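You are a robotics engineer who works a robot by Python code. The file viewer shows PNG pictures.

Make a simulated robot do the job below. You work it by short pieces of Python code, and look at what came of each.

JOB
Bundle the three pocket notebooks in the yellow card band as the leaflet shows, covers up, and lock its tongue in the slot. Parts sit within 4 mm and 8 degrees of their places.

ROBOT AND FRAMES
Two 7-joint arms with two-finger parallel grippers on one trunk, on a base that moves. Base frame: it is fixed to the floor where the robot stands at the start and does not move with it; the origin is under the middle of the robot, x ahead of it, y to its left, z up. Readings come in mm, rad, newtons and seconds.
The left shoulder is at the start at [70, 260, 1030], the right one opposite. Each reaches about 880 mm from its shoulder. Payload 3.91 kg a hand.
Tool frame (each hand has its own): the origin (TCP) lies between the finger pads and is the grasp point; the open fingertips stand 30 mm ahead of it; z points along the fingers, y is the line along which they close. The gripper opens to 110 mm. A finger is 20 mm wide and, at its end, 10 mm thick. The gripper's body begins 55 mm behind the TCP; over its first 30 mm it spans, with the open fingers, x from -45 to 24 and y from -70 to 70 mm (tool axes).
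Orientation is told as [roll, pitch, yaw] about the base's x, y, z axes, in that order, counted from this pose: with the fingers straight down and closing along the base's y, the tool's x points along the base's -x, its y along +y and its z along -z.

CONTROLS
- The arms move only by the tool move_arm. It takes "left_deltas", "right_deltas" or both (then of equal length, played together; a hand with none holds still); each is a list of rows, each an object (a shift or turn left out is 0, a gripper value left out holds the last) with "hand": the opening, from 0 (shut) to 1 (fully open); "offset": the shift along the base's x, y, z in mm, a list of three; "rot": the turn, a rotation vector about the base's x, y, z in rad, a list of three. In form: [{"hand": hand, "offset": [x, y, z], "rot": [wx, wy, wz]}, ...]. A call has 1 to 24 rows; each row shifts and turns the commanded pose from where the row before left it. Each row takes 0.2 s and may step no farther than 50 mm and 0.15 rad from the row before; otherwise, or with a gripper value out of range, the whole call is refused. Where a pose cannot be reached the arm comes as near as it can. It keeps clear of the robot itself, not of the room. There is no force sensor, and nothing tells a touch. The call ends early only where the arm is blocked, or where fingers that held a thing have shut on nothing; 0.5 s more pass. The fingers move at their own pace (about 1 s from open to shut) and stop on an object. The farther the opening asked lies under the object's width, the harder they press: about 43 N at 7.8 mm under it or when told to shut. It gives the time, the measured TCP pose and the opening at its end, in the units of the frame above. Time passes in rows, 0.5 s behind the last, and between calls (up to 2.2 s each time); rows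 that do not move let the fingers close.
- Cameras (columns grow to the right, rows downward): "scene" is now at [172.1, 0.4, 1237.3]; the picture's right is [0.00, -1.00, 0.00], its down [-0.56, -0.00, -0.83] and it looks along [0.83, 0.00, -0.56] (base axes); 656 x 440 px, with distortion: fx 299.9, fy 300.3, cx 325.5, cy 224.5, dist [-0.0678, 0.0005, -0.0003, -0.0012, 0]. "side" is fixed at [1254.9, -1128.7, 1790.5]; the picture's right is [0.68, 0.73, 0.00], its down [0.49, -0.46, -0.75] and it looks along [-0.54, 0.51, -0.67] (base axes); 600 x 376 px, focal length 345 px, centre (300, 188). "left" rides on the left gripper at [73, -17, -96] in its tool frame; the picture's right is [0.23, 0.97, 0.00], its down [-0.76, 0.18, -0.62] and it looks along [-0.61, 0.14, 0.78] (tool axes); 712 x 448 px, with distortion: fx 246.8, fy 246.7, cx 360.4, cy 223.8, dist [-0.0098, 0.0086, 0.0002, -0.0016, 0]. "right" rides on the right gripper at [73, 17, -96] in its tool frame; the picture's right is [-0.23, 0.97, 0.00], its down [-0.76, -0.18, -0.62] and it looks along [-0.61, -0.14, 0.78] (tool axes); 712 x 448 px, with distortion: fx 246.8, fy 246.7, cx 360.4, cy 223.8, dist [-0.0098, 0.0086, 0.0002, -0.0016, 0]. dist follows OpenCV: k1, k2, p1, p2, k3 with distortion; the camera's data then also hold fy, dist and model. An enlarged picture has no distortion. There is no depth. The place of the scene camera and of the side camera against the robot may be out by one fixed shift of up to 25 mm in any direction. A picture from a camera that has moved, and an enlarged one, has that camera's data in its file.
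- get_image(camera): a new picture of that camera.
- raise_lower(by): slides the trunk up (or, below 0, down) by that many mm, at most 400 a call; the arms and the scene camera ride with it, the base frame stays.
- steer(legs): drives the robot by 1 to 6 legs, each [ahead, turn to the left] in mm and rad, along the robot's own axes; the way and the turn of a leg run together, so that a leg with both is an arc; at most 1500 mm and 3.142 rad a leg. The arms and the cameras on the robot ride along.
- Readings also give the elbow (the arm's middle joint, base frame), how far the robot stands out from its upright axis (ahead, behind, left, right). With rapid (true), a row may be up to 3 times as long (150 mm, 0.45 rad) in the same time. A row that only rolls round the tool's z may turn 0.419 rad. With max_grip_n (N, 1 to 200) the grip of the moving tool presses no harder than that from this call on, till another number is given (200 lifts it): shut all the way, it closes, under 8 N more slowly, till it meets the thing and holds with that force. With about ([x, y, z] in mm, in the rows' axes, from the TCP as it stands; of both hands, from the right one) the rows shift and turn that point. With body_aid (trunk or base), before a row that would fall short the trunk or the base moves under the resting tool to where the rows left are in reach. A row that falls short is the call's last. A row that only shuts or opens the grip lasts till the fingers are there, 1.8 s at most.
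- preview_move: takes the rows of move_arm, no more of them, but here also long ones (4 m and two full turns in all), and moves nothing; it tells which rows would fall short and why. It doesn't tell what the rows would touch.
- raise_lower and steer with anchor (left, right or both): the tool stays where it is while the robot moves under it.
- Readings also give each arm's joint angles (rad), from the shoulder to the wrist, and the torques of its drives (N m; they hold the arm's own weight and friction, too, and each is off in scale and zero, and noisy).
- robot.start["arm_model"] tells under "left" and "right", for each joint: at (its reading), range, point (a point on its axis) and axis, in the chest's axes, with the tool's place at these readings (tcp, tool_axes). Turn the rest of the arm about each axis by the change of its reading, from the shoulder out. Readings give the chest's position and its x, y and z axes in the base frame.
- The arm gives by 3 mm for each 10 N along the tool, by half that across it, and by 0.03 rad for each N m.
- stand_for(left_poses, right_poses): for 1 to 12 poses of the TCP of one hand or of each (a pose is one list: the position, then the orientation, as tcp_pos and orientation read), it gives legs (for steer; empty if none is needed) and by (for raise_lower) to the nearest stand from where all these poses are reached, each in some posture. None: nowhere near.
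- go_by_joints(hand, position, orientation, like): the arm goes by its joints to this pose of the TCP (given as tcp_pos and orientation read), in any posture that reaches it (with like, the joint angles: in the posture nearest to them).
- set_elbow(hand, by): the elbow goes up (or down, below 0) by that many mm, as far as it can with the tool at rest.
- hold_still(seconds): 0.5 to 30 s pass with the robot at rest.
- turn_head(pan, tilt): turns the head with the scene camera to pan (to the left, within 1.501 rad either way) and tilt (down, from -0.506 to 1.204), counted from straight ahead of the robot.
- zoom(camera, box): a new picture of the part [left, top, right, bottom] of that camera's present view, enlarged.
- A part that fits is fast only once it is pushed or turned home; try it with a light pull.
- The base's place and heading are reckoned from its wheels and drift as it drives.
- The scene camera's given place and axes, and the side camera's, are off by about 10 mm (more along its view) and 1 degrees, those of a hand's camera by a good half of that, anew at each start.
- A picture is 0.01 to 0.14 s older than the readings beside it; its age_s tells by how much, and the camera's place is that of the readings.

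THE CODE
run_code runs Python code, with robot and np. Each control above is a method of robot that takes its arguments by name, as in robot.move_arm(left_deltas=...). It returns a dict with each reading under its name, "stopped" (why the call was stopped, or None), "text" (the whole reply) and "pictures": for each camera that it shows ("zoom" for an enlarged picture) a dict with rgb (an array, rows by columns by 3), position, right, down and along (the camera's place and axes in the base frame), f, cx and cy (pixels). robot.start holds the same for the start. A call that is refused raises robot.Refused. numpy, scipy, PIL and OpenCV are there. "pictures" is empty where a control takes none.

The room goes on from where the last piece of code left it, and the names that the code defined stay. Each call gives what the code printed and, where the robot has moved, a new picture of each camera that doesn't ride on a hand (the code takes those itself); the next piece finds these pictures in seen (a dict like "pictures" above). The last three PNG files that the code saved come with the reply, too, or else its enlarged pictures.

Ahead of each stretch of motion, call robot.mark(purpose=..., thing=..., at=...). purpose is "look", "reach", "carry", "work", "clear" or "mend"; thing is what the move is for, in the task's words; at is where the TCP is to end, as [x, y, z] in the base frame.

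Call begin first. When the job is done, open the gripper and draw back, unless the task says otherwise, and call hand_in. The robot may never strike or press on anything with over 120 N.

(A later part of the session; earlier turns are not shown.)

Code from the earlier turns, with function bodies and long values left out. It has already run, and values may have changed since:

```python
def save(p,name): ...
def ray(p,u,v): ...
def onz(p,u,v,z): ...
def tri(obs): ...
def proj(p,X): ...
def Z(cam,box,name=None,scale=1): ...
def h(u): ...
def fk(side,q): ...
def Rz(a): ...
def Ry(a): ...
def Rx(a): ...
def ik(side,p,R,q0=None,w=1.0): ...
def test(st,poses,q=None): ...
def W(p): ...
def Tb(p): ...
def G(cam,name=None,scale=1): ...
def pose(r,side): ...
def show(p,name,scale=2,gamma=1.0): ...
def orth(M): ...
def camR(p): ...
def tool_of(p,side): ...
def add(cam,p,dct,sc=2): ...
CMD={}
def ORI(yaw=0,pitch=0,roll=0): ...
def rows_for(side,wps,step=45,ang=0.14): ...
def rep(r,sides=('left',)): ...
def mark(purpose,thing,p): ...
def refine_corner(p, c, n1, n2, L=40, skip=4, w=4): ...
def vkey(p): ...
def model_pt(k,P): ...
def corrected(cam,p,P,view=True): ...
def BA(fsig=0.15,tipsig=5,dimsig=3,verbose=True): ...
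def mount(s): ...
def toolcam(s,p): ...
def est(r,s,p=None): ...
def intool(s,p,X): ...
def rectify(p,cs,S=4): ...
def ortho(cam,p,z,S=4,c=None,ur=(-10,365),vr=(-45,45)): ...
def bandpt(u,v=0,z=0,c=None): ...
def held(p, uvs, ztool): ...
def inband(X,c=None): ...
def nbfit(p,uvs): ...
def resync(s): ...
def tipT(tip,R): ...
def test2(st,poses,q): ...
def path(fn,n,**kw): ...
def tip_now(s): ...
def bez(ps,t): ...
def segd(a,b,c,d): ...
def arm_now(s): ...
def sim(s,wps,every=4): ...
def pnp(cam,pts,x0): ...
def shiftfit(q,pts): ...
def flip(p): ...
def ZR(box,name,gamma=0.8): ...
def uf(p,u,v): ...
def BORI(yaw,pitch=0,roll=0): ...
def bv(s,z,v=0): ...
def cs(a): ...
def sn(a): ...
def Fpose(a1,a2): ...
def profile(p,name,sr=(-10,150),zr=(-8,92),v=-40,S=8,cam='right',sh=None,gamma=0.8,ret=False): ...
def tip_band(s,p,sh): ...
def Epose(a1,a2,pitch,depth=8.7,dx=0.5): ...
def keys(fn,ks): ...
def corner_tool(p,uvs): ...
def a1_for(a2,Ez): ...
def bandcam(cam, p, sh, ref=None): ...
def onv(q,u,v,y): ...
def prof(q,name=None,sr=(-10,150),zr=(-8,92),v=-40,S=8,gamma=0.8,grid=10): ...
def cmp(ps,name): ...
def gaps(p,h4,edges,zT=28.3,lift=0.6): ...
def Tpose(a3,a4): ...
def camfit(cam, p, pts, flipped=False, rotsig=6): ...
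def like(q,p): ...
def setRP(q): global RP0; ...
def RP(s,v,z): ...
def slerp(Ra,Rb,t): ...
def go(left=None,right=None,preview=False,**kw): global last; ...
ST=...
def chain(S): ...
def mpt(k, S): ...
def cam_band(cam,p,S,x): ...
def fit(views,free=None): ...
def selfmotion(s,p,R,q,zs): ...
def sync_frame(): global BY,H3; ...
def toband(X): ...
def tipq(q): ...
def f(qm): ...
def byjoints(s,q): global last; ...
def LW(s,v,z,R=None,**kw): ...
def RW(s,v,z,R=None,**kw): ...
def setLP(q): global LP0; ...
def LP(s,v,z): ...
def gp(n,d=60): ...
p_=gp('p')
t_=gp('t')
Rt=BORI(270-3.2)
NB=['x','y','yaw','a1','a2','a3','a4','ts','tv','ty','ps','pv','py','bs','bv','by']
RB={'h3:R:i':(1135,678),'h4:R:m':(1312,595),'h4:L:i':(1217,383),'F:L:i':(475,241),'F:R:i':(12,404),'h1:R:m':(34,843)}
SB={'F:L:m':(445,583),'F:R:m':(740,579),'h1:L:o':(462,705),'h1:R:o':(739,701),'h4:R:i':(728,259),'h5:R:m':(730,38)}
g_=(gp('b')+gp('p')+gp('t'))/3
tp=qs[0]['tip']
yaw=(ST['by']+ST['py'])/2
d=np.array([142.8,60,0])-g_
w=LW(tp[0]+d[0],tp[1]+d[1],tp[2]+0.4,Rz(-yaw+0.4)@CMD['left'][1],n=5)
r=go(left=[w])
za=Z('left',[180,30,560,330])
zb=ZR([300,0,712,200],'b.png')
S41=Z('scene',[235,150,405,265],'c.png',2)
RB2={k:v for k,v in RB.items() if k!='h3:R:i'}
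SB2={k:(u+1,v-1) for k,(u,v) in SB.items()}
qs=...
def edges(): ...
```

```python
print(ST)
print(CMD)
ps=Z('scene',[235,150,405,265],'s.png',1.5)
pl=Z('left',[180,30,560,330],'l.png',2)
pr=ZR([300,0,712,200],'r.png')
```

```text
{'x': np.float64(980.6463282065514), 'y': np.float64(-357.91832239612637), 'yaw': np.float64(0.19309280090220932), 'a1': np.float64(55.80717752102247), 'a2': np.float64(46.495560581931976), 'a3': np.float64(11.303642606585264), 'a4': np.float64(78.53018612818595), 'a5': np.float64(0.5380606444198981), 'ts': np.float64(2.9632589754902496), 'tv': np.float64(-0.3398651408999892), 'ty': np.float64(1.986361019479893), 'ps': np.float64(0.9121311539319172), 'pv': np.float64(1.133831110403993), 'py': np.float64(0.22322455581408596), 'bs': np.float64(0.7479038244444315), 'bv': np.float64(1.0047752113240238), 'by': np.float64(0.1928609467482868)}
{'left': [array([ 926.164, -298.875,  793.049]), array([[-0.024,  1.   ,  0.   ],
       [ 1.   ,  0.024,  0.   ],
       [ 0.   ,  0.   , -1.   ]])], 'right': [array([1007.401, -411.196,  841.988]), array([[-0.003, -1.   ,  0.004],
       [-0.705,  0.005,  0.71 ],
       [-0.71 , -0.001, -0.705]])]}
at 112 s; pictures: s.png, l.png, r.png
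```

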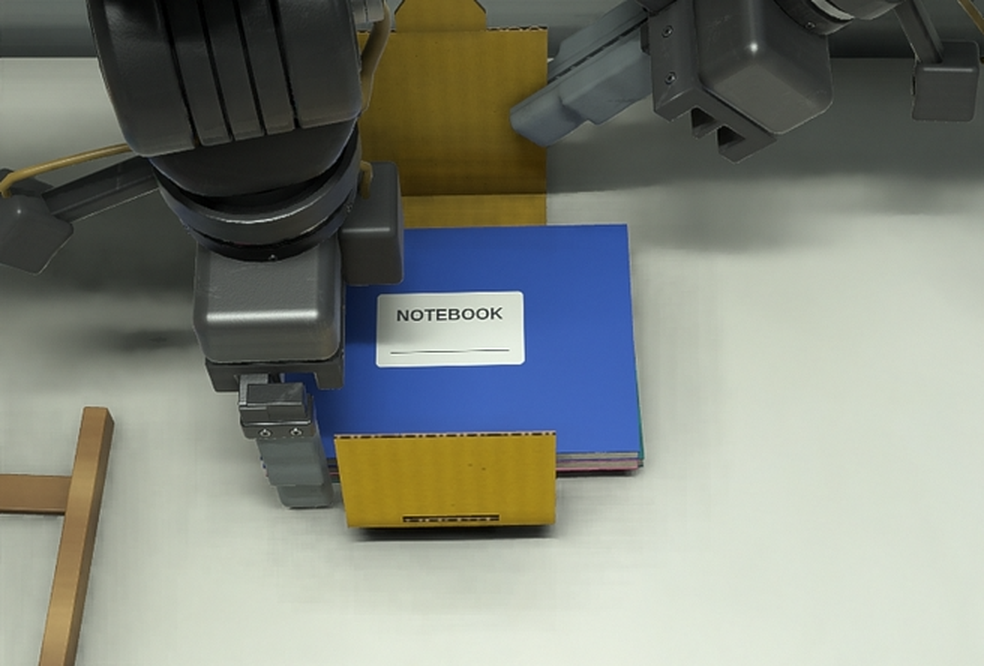

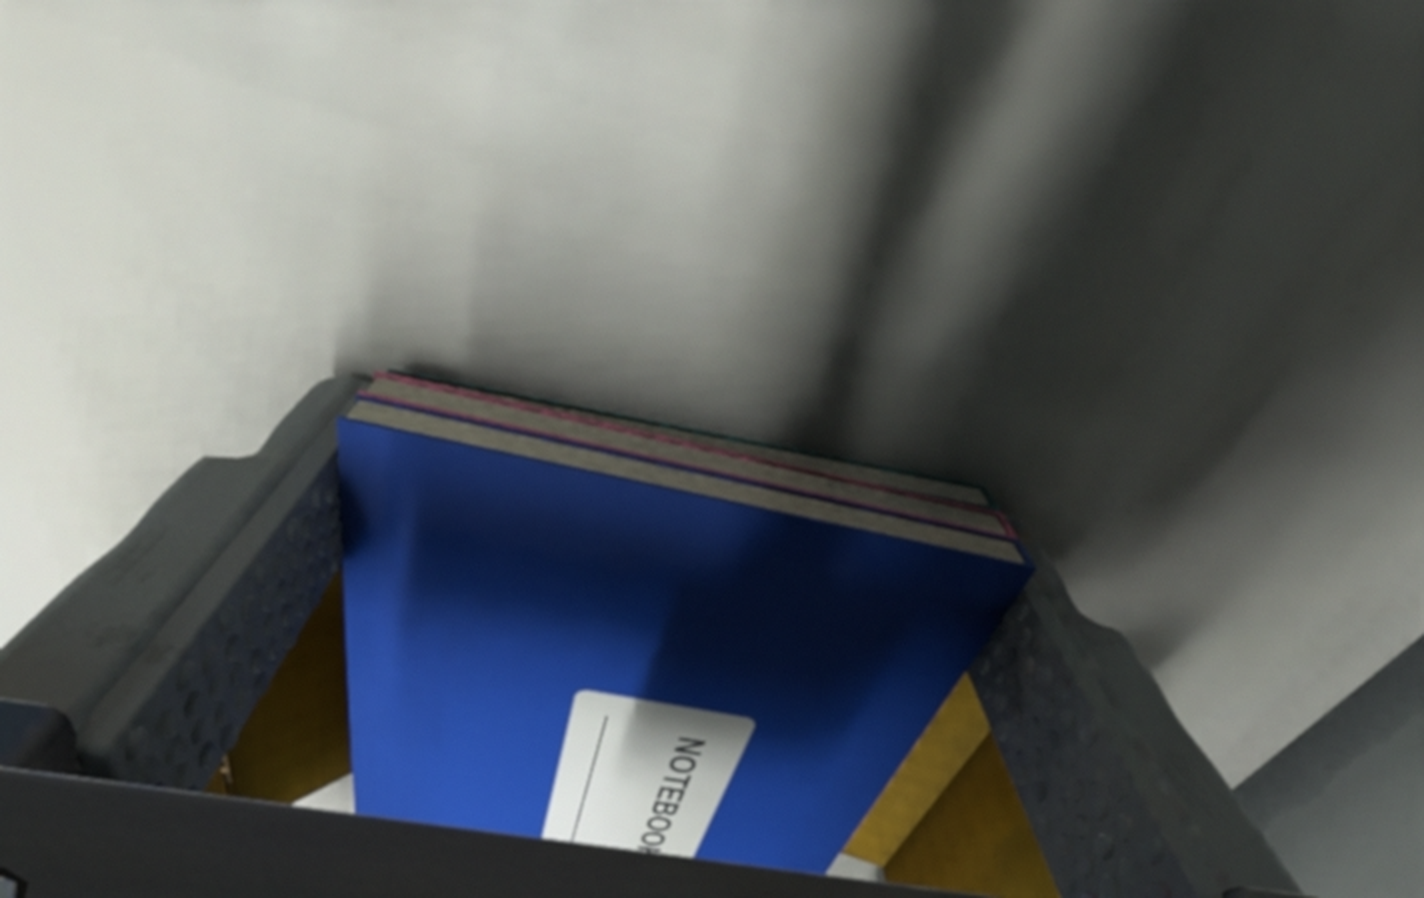

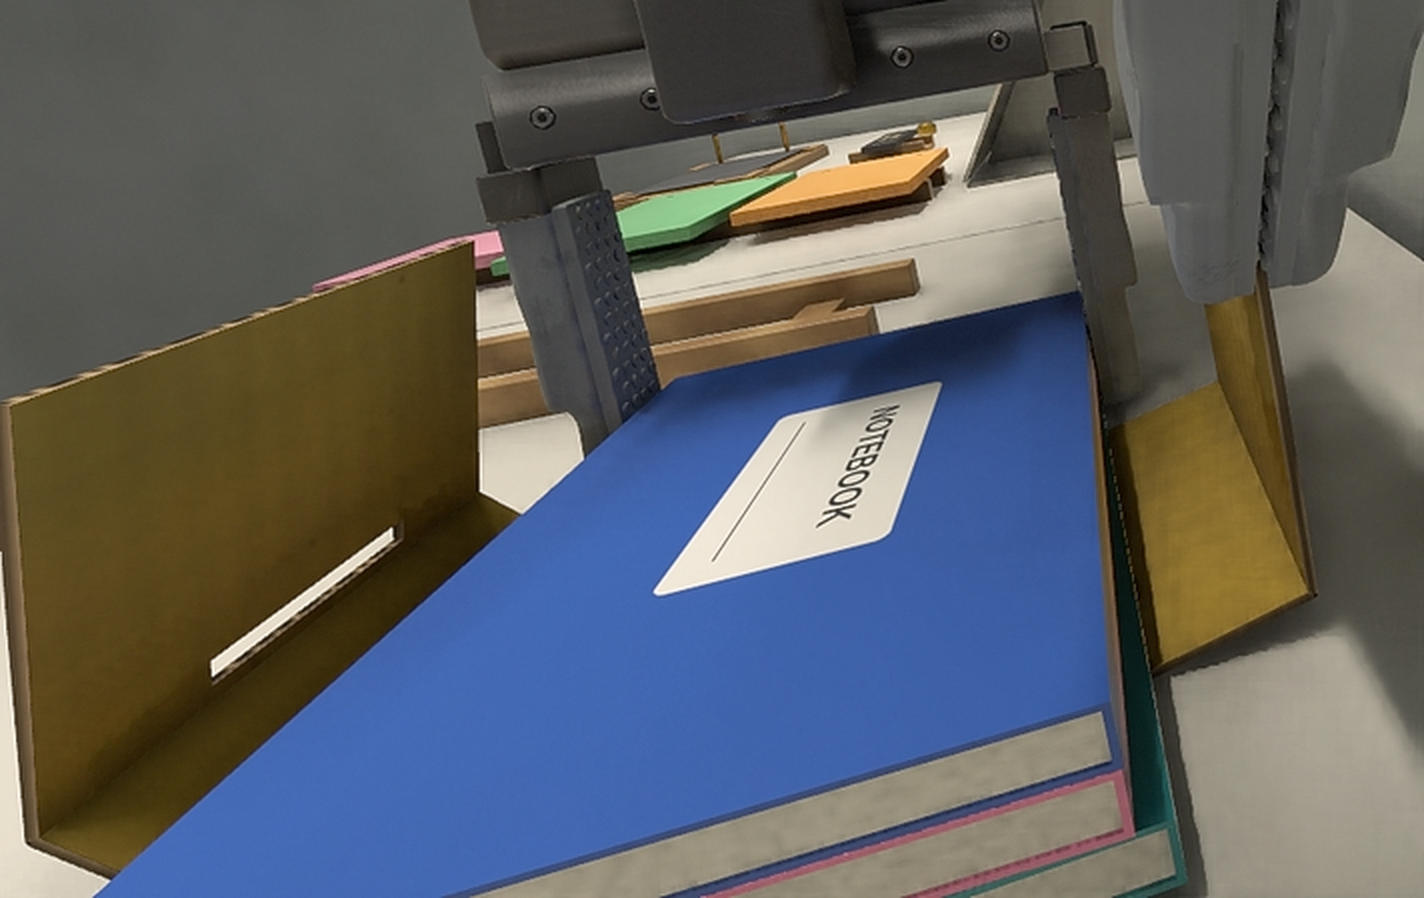

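```python
tl=tip_now('left'); Rl=CMD['left'][1].copy(); tr=tip_now('right'); Rr=CMD['right'][1].copy()
ss=lambda t:t*t*(3-2*t)
wl=path(lambda t:(tl+bv(-35.8*ss(t),0,0),Rz(-2.0*ss(t))@Rl),9)
wr=path(lambda t:(tr+bv(-35*ss(t),0,0),Rr),9)
sim('left',wl);sim('right',wr)
go(left=wl,right=wr,preview=True)
```

```text
3 err 0.0 [ 1.38  0.2  -2.    1.61 -1.11 -0.2   1.42] elb [ 883.  -93. 1166.] w5 [ 926. -296. 1059.] w6 [ 911. -299.  983.] leaf 298 253 238
7 err 0.0 [ 1.38  0.21 -2.    1.68 -1.12 -0.24  1.46] elb [ 882.  -90. 1164.] w5 [ 910. -297. 1058.] w6 [ 892. -299.  983.] leaf 299 236 220
8 err 0.0 [ 1.38  0.21 -2.    1.69 -1.12 -0.24  1.46] elb [ 882.  -90. 1164.] w5 [ 909. -297. 1058.] w6 [ 890. -299.  983.] leaf 299 235 218
3 err 0.0 [ 1.21  0.37 -1.7   1.38 -0.61  0.19  0.94] elb [ 848. -770. 1115.] w5 [ 980. -594. 1036.] w6 [ 992. -546.  976.] leaf 149 198 304
7 err 0.0 [ 1.19  0.4  -1.69  1.46 -0.6   0.13  0.96] elb [ 843. -781. 1112.] w5 [ 964. -597. 1034.] w6 [ 973. -546.  976.] leaf 146 192 288
8 err 0.0 [ 1.19  0.41 -1.69  1.47 -0.6   0.13  0.96] elb [ 842. -782. 1111.] w5 [ 963. -597. 1034.] w6 [ 972. -546.  976.] leaf 146 192 287
9 rows: every row is in reach
at 112 s; pictures: scene, side
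```

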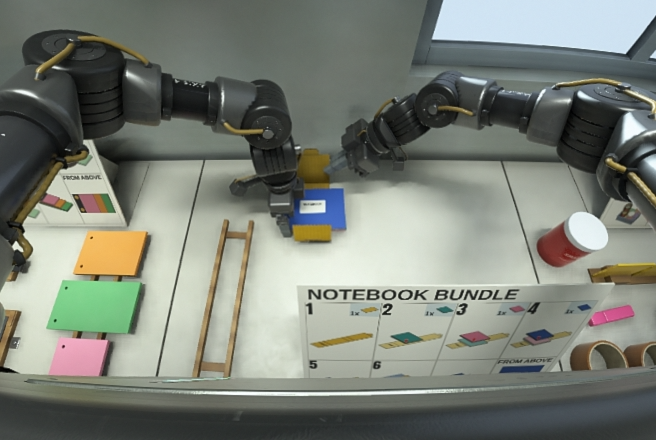

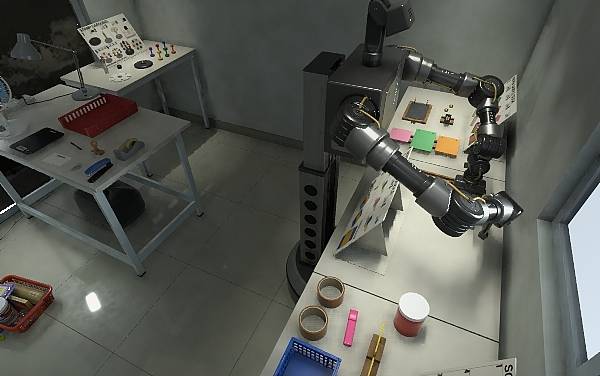

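```python
mark('mend','notebooks on the card band',wl[-1]['p'])
go(left=wl,right=wr)
ST['x']-=35
ps=Z('scene',[235,160,405,275],'s.png',2)
pl=Z('left',[180,30,560,330],'l.png',2)
pr=ZR([300,0,712,200],'r.png')
```

```text
left cmd [ 890.4 -299.   793. ] read [ 890.9 -299.   793.6] roterr [ 0.004 -0.001  0.002] w 104.8 q [1.372, 0.208, -1.997, 1.682, -1.129, -0.244, 1.463] tq [18.47, -0.06, 6.48, 2.29, -0.01, -0.2, 0.05] elb [ 882.  -90. 1161.]
right cmd [ 972.4 -411.3  842. ] read [ 973.8 -410.7  843.1] roterr [-0.002 -0.001  0.001] w 0.6 q [1.203, 0.407, -1.714, 1.471, -0.583, 0.131, 0.972] tq [14.97, -0.35, 5.33, 1.67, 0.83, 0.25, -0.26] elb [ 846. -782. 1115.]
stopped: None chest [ 443.5 -397.  1248.4] t 114.3
at 114 s; pictures: scene, side, s.png, l.png, r.png
```

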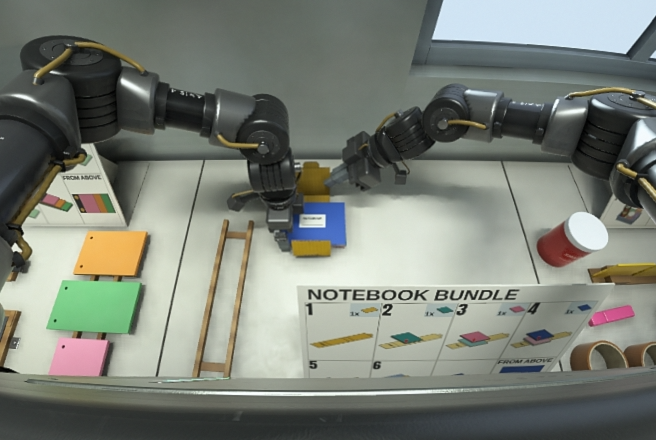

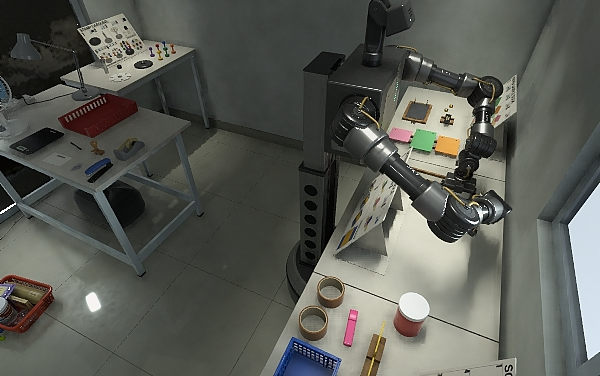

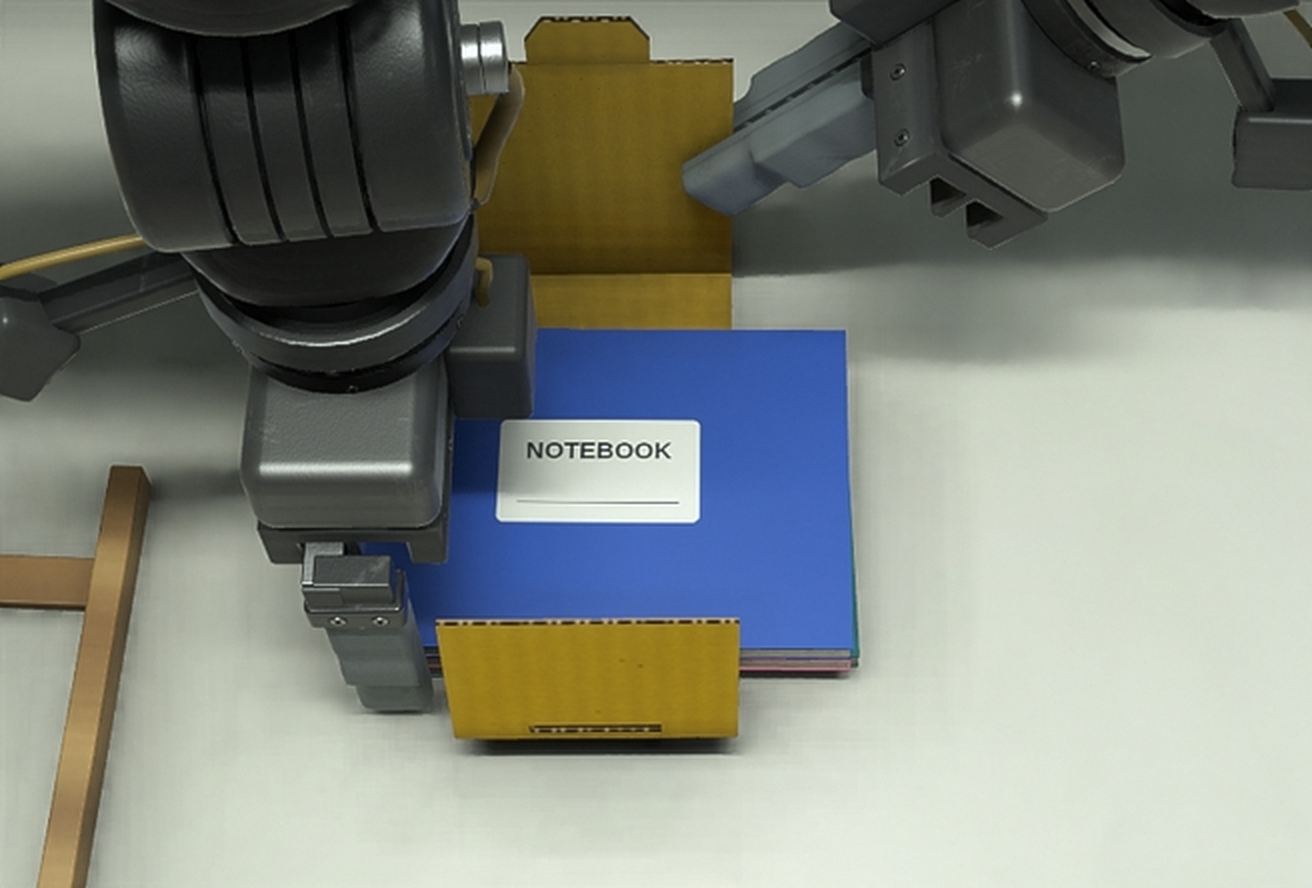

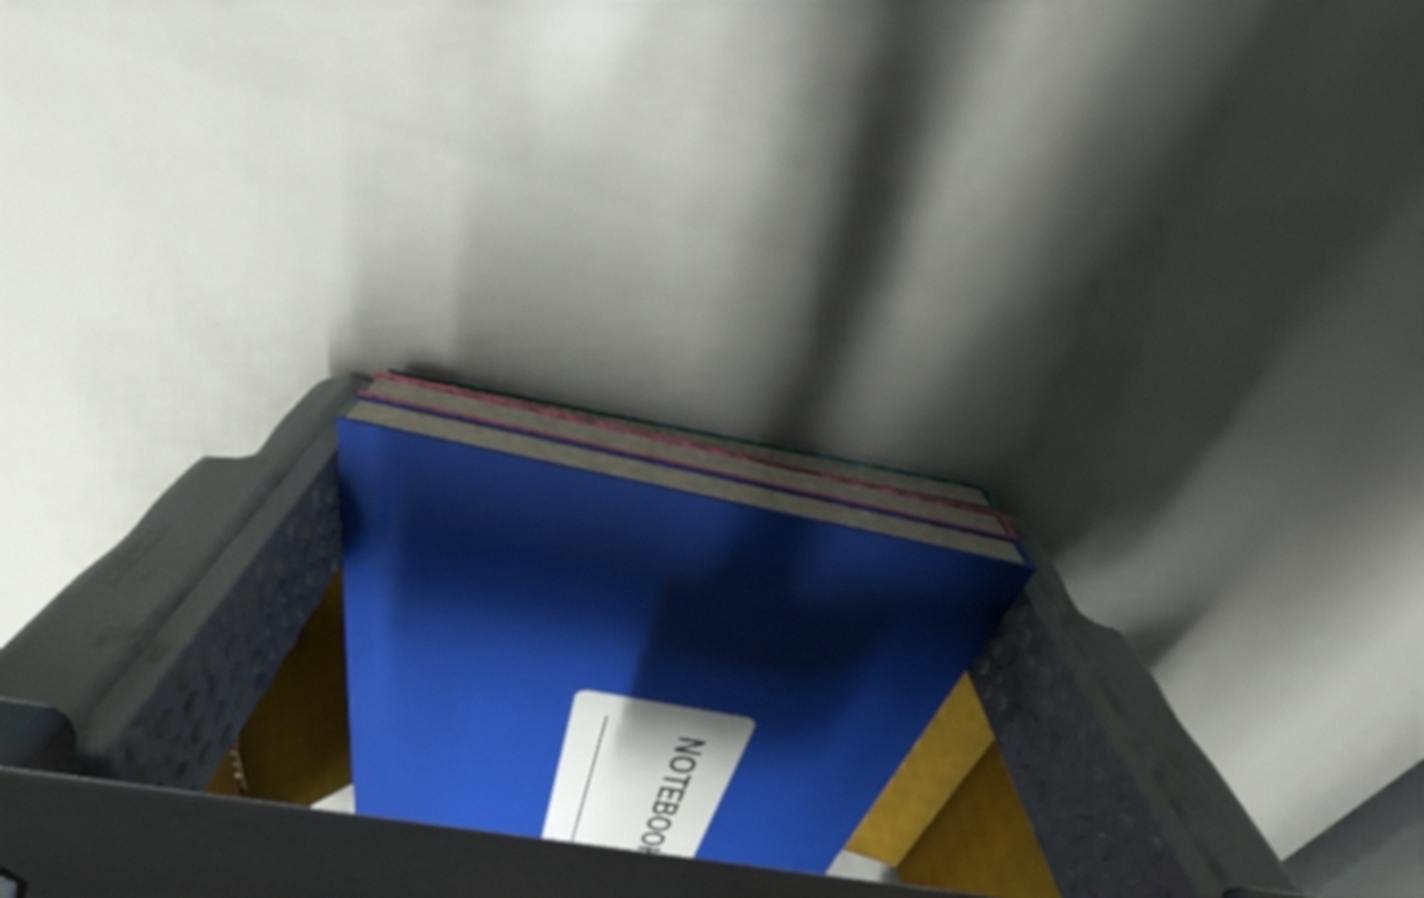

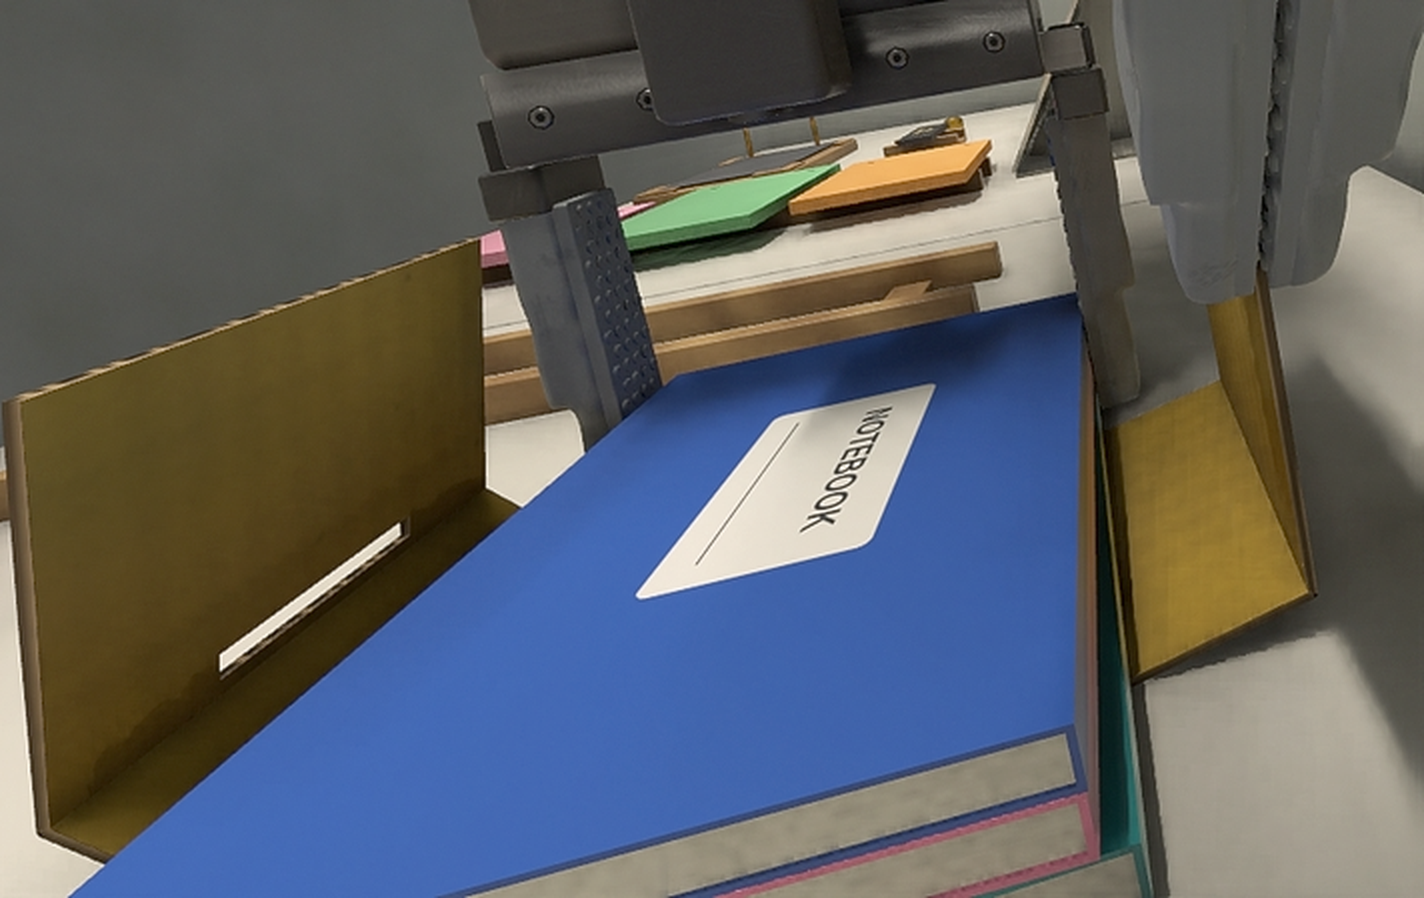

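```python
qs=fit([('right',pr,True,{'b:FR:1':(1074,725),'b:FL:1':(1078,294),'b:NL:1':(677,375),'b:FR:0':(1087,790),'p:FR:1':(1089,792),'p:FR:0':(1101,857),'t:FR:1':(1141,845),
 'h3:R:i':(1137,678),'h4:R:i':(1308,592),'h4:L:i':(1221,381),'h1:R:i':(51,829),'h1:L:i':(485,488),'F:L:i':(481,240),'F:R:i':(19,400),'si:R:i':(219,655),'so:R:i':(222,679),'si:L:i':(409,518),'so:L:i':(410,536)}),
 ('scene',ps,False,{'b:FR:1':(846,331),'b:NR:1':(853,649),'h4:R:i':(731,274),'h5:R:m':(733,61),'F:L:m':(437,624),'F:R:m':(740,621),'h1:L:o':(454,740),'h1:R:o':(737,738),'G:L:m':(540,19),'G:R:m':(632,18),'t:NR:1':(859,656)}),
 ('left',pl,False,{'b:NL:1':(338,418),'b:FL:1':(1033,568),'p:NL:1':(358,391),'p:NL:0':(373,373),'p:FL:0':(1010,513),'t:FL:0':(984,485)})])
sync_frame(); setRP(qs[0]); setLP(qs[2]); edges()
```

```text
x=946.3(0.9) y=-358.8(0.9) yaw=-0.5(0.2) a1=56.4(0.7) a2=45.4(0.7) a3=12.6(0.6) a4=77.7(0.6) a5=2.1(1.9) ts=-0.2(0.3) tv=-0.9(0.3) ty=1.2(0.2) ps=-1.9(0.3) pv=0.7(0.2) py=-0.7(0.2) bs=-2.1(0.2) bv=0.6(0.2) by=-0.7(0.1)
right [ 0.2 -0.8  1.8  4.5 -3.8  0.5] tip [224.5 -32.6  60.6] rms 0.6 []
scene [ 0.  -0.2  1.1 -2.1 -3.3 -0.2] tip  rms 0.6 []
left [-0.2  0.9  2.1  1.6  0.1 -0.4] tip [141.2  60.    1.3] rms 1.4 [('p:FL:0', array([-3.4, -0.5]))]
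left rot err deg [ 0.36 -0.02  0.11]
t far edge at v=-40,+40: [np.float64(195.6), np.float64(193.9)] near edge at v=-17,17 [np.float64(90.1), np.float64(89.4)] v -0.9
p far edge at v=-40,+40: [np.float64(192.6), np.float64(193.6)] near edge at v=-17,17 [np.float64(87.9), np.float64(88.3)] v 0.7
b far edge at v=-40,+40: [np.float64(192.4), np.float64(193.3)] near edge at v=-17,17 [np.float64(87.7), np.float64(88.1)] v 0.6
at 114 s; pictures: none, as the robot has not moved
```

```python
tl=tip_now('left'); Rl=CMD['left'][1].copy(); R2=Rz(0.9)@Rl
w=[dict(g=110,n=1),dict(p=tipT(tl+bv(0,9),Rl),R=Rl,n=2),dict(g=0,n=1),dict(n=1),dict(p=tipT(tl+bv(1.2,9.3),R2),R=R2,n=3)]
mark('mend','pink and blue notebooks',w[-1]['p'])
go(left=w)
ps=Z('scene',[235,160,405,275],'s.png',2)
pl=Z('left',[180,30,560,330],'l.png',2)
pr=ZR([300,0,712,200],'r.png')
```

```text
left cmd [ 891.6 -299.   802.3] read [ 892.7 -297.7  801. ] roterr [ 0.004 -0.004 -0.006] w 104.5 q [1.388, 0.213, -1.984, 1.702, -1.147, -0.237, 1.485] tq [18.44, 0.11, 6.18, 2.22, 0.12, -0.34, 0.1] elb [ 885.  -89. 1168.]
stopped: None chest [ 443.2 -397.1 1248.4] t 117.4
at 117 s; pictures: scene, side, s.png, l.png, r.png
```

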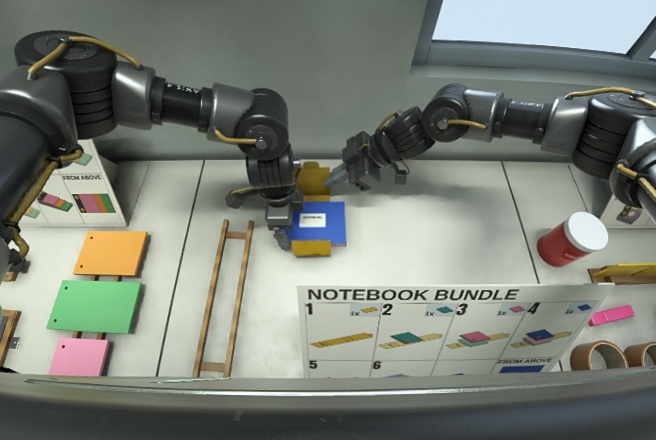

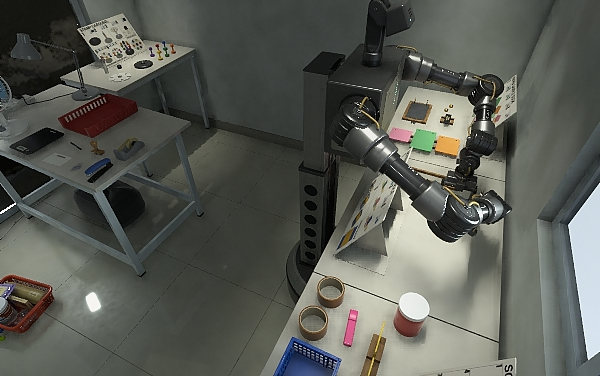

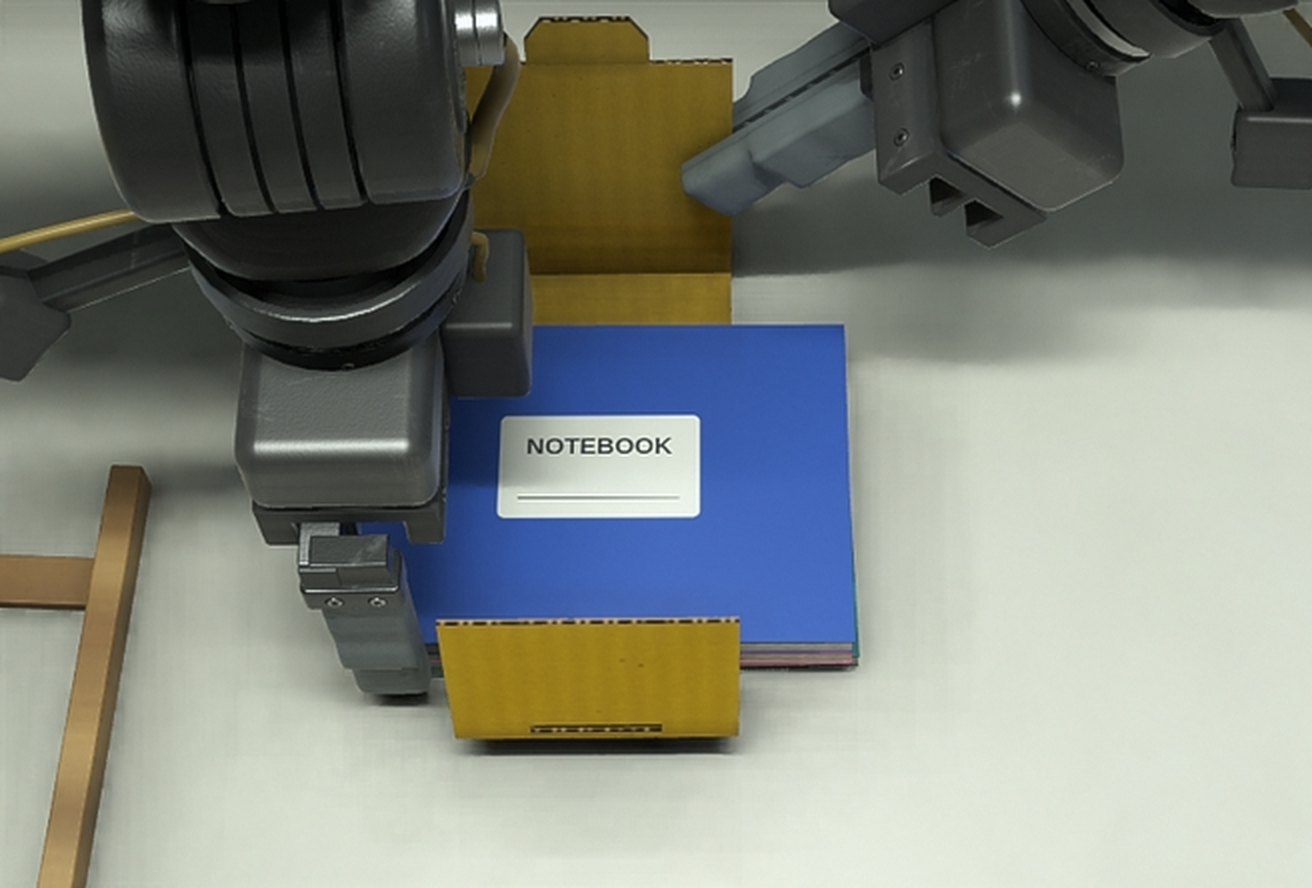

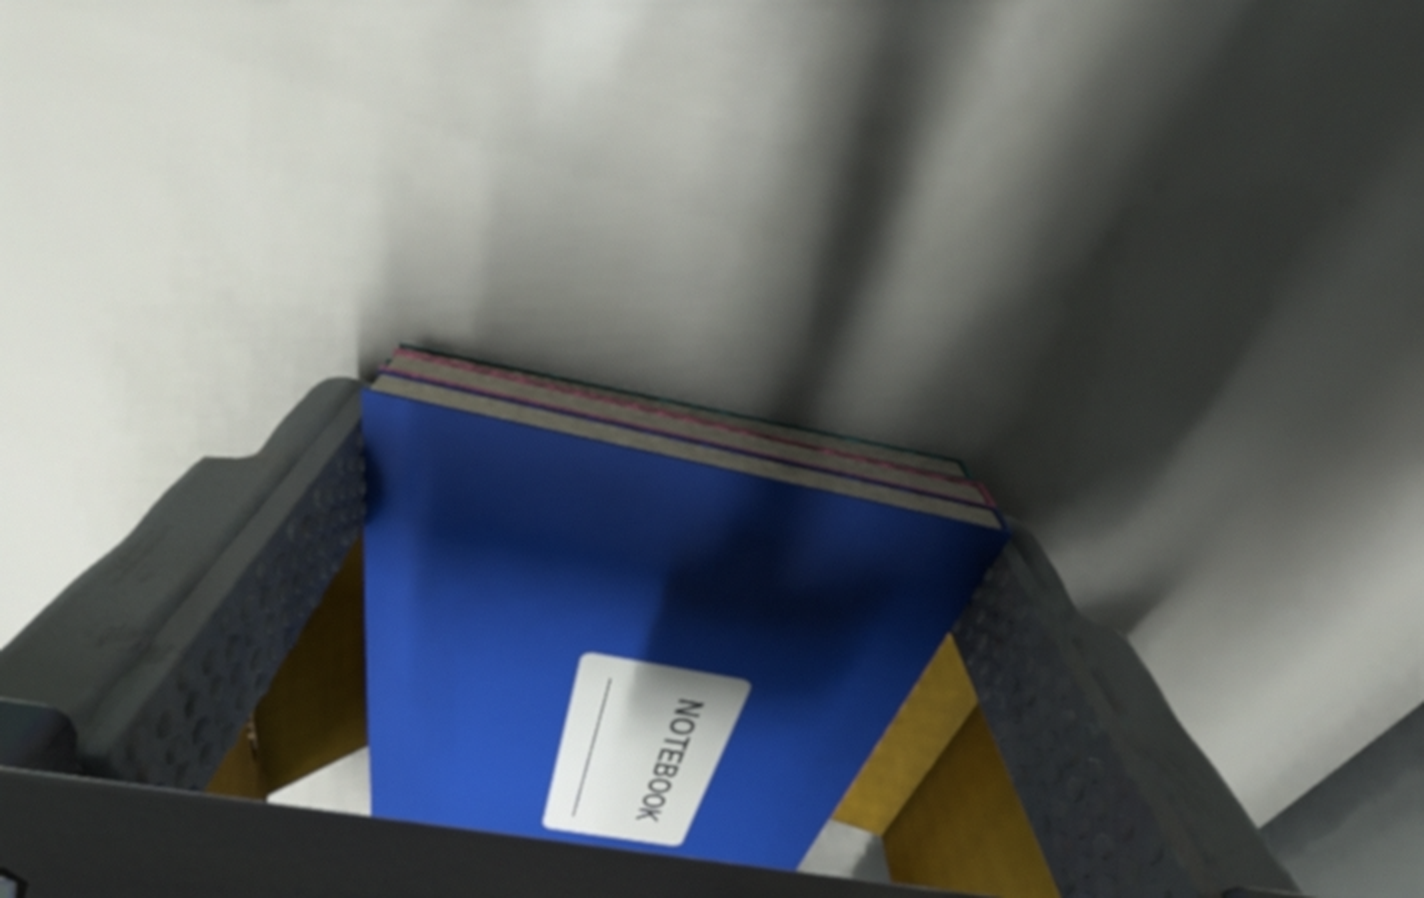

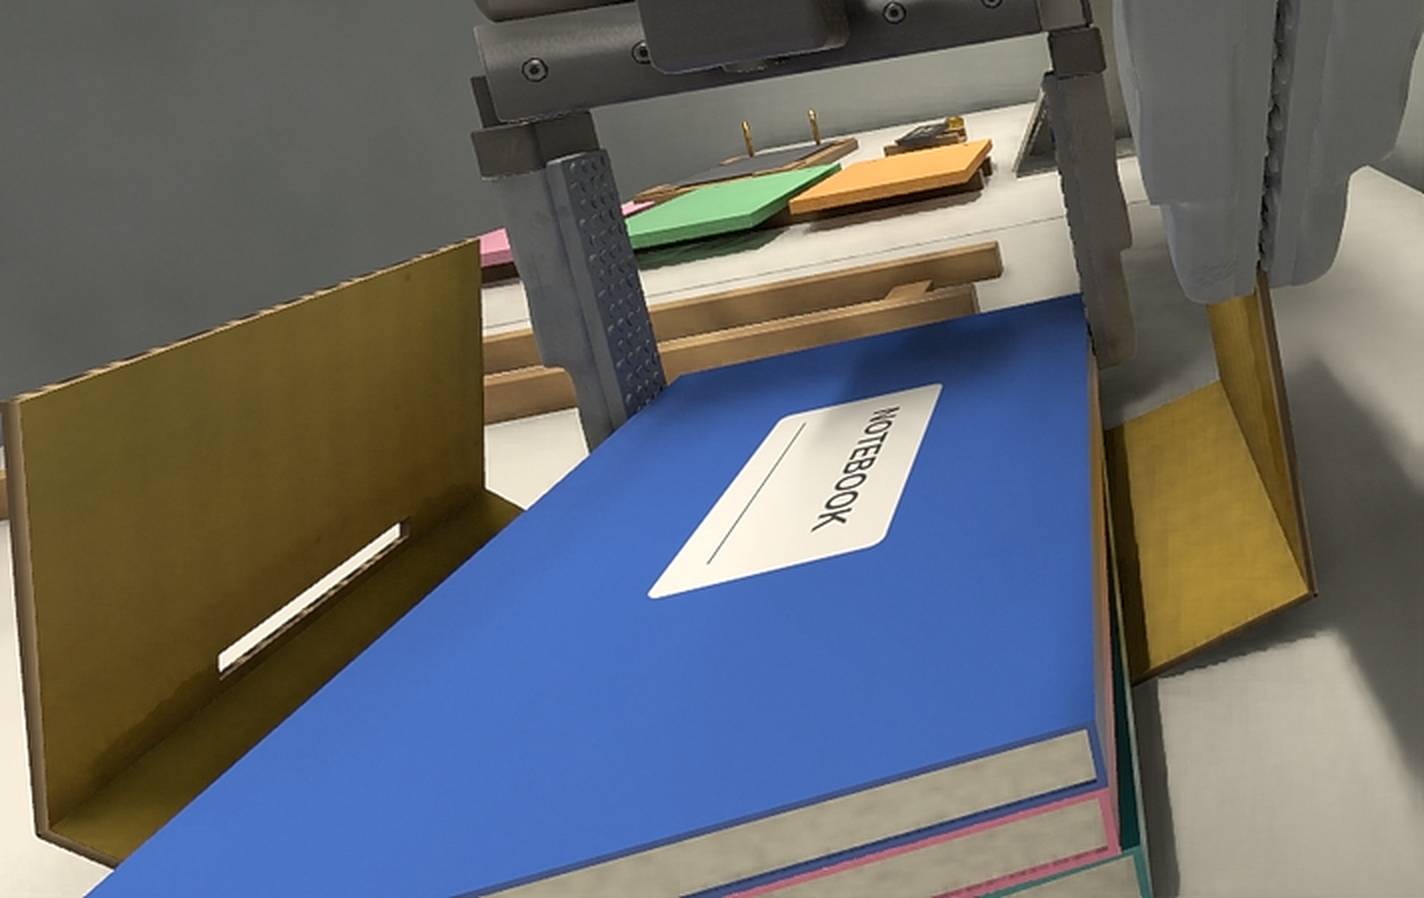

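```python
RB={'h3:R:i':(1137,678),'h4:R:i':(1308,592),'h4:L:i':(1221,381),'h1:R:i':(51,829),'h1:L:i':(485,488),'F:L:i':(481,240),'F:R:i':(19,400),'si:R:i':(219,655),'so:R:i':(222,679),'si:L:i':(409,518),'so:L:i':(410,536)}
SB={'h4:R:i':(731,274),'h5:R:m':(733,61),'F:L:m':(437,624),'F:R:m':(740,621),'h1:L:o':(454,740),'h1:R:o':(737,738),'G:L:m':(540,19),'G:R:m':(632,18)}
qs=fit([('right',pr,True,{'b:FR:1':(1095,722),'b:FL:1':(1083,294),'b:NL:1':(681,375),'b:FR:0':(1107,787),'p:FR:1':(1109,789),'p:FR:0':(1120,853),'t:FR:1':(1141,845),**RB}),
 ('scene',ps,False,{'b:FR:1':(844,325),'b:NR:1':(854,642),**SB,'t:NR:1':(859,656)}),
 ('left',pl,False,{'b:NL:1':(361,387),'b:FL:1':(1009,534),'p:NL:1':(379,368),'p:NL:0':(394,349),'p:FL:0':(984,483),'t:FL:0':(963,459)})])
sync_frame(); setRP(qs[0]); setLP(qs[2]); edges()
print({k:v[0].round(1) for k,v in chain(ST).items()})
```

```text
x=946.4(0.9) y=-357.8(0.9) yaw=-0.4(0.2) a1=56.5(0.7) a2=45.1(0.8) a3=13.0(0.6) a4=77.4(0.6) a5=2.1(1.9) ts=0.0(0.3) tv=-0.7(0.3) ty=1.1(0.2) ps=-0.4(0.3) pv=0.2(0.2) py=-0.3(0.2) bs=-0.5(0.2) bv=0.2(0.2) by=-0.3(0.1)
right [ 0.3 -0.   1.9  4.7 -5.   0.6] tip [224.4 -32.7  60.8] rms 0.5 []
scene [ 0.2  0.7  1.2 -2.7 -4.4  0.1] tip  rms 0.5 []
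left [-0.4 -0.   1.2  0.4  1.3 -0.7] tip [142.5  60.   11.5] rms 0.6 []
left rot err deg [ 0.25  0.04 -0.32]
t far edge at v=-40,+40: [np.float64(195.7), np.float64(194.3)] near edge at v=-17,17 [np.float64(90.3), np.float64(89.7)] v -0.7
p far edge at v=-40,+40: [np.float64(194.4), np.float64(194.8)] near edge at v=-17,17 [np.float64(89.5), np.float64(89.7)] v 0.2
b far edge at v=-40,+40: [np.float64(194.2), np.float64(194.7)] near edge at v=-17,17 [np.float64(89.4), np.float64(89.6)] v 0.2
{'h2': array([82.4, -0.9]), 'h3': array([196.7,  -0.9]), 'h1': array([63.2, 18.4]), 'F': array([74.4, 72.5]), 'so': array([63.8, 21.3]), 'si': array([64.6, 25.2]), 'h4': array([225.3,   5.7]), 'h5': array([224.7, 114.9]), 'G': array([223.8, 134.9]), 'Gm': array([224.2, 124.9])}
at 117 s; pictures: none, as the robot has not moved
```

```python
Rl=CMD['left'][1].copy(); R1=BORI(270,-8,-20)
w0=[dict(g=110,n=1),LW(142.5,60,40,n=2)]
w1=path(lambda t:(LP(*bez([(142.5,60,40),(150,70,115),(262,85,132),(256,-5,130)],t)),slerp(Rl,R1,t)),10,g=20)
sim('left',w1,2)
go(left=w0+w1,preview=True)
```

```text
1 err 0.0 [ 1.5   0.31 -1.91  1.84 -1.17 -0.18  1.52] elb [ 884.  -54. 1214.] w5 [ 912. -272. 1135.] w6 [ 901. -278. 1059.] leaf 324 267 233
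3 err 0.0 [ 1.54  0.37 -1.87  1.82 -1.13 -0.14  1.44] elb [ 879.  -32. 1230.] w5 [ 931. -249. 1159.] w6 [ 924. -262. 1083.] leaf 333 300 265
5 err 0.0 [ 1.56  0.39 -1.84  1.74 -1.08 -0.09  1.35] elb [ 877.  -24. 1235.] w5 [ 952. -237. 1172.] w6 [ 952. -254. 1096.] leaf 336 328 295
7 err 0.0 [ 1.55  0.37 -1.82  1.66 -1.02 -0.07  1.29] elb [ 879.  -31. 1233.] w5 [ 969. -239. 1174.] w6 [ 972. -262. 1100.] leaf 334 342 312
9 err 0.0 [ 1.52  0.32 -1.79  1.61 -0.96 -0.09  1.29] elb [ 884.  -52. 1224.] w5 [ 971. -262. 1168.] w6 [ 974. -290. 1096.] leaf 327 335 307
13 rows: every row is in reach
at 117 s; pictures: scene, side
```

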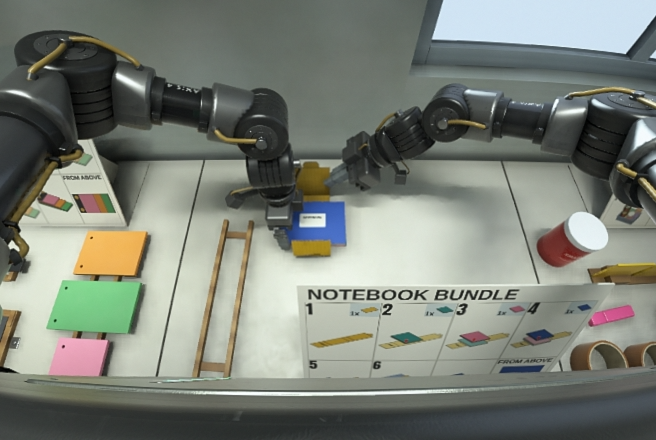

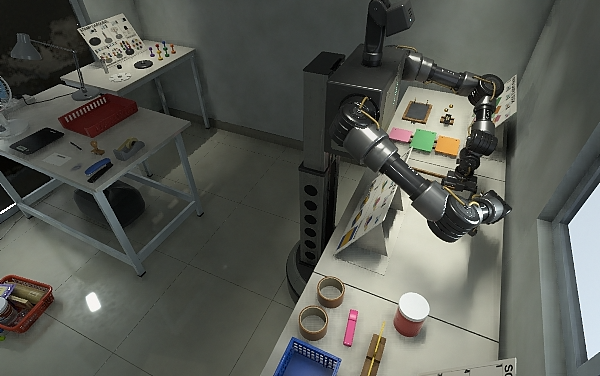

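```python
w1[0].pop('g')
mark('reach','tongue of the card band',w1[-1]['p'])
go(left=w0+w1)
ps=Z('scene',[235,140,405,275],'s.png',2)
pl=Z('left',[160,130,560,400],'l.png',2)
pr=ZR([200,0,712,330],'r.png')
```

```text
left cmd [1000.5 -354.6  918.8] read [1001.  -356.2  919.1] roterr [0.    0.001 0.001] w 20.4 q [1.518, 0.314, -1.792, 1.607, -0.96, -0.094, 1.29] tq [20.18, 0.66, 7.13, 0.35, 0.57, -0.33, 0.04] elb [ 884.  -53. 1223.]
stopped: None chest [ 444.2 -396.6 1249.9] t 121.4
at 121 s; pictures: scene, side, s.png, l.png, r.png
```

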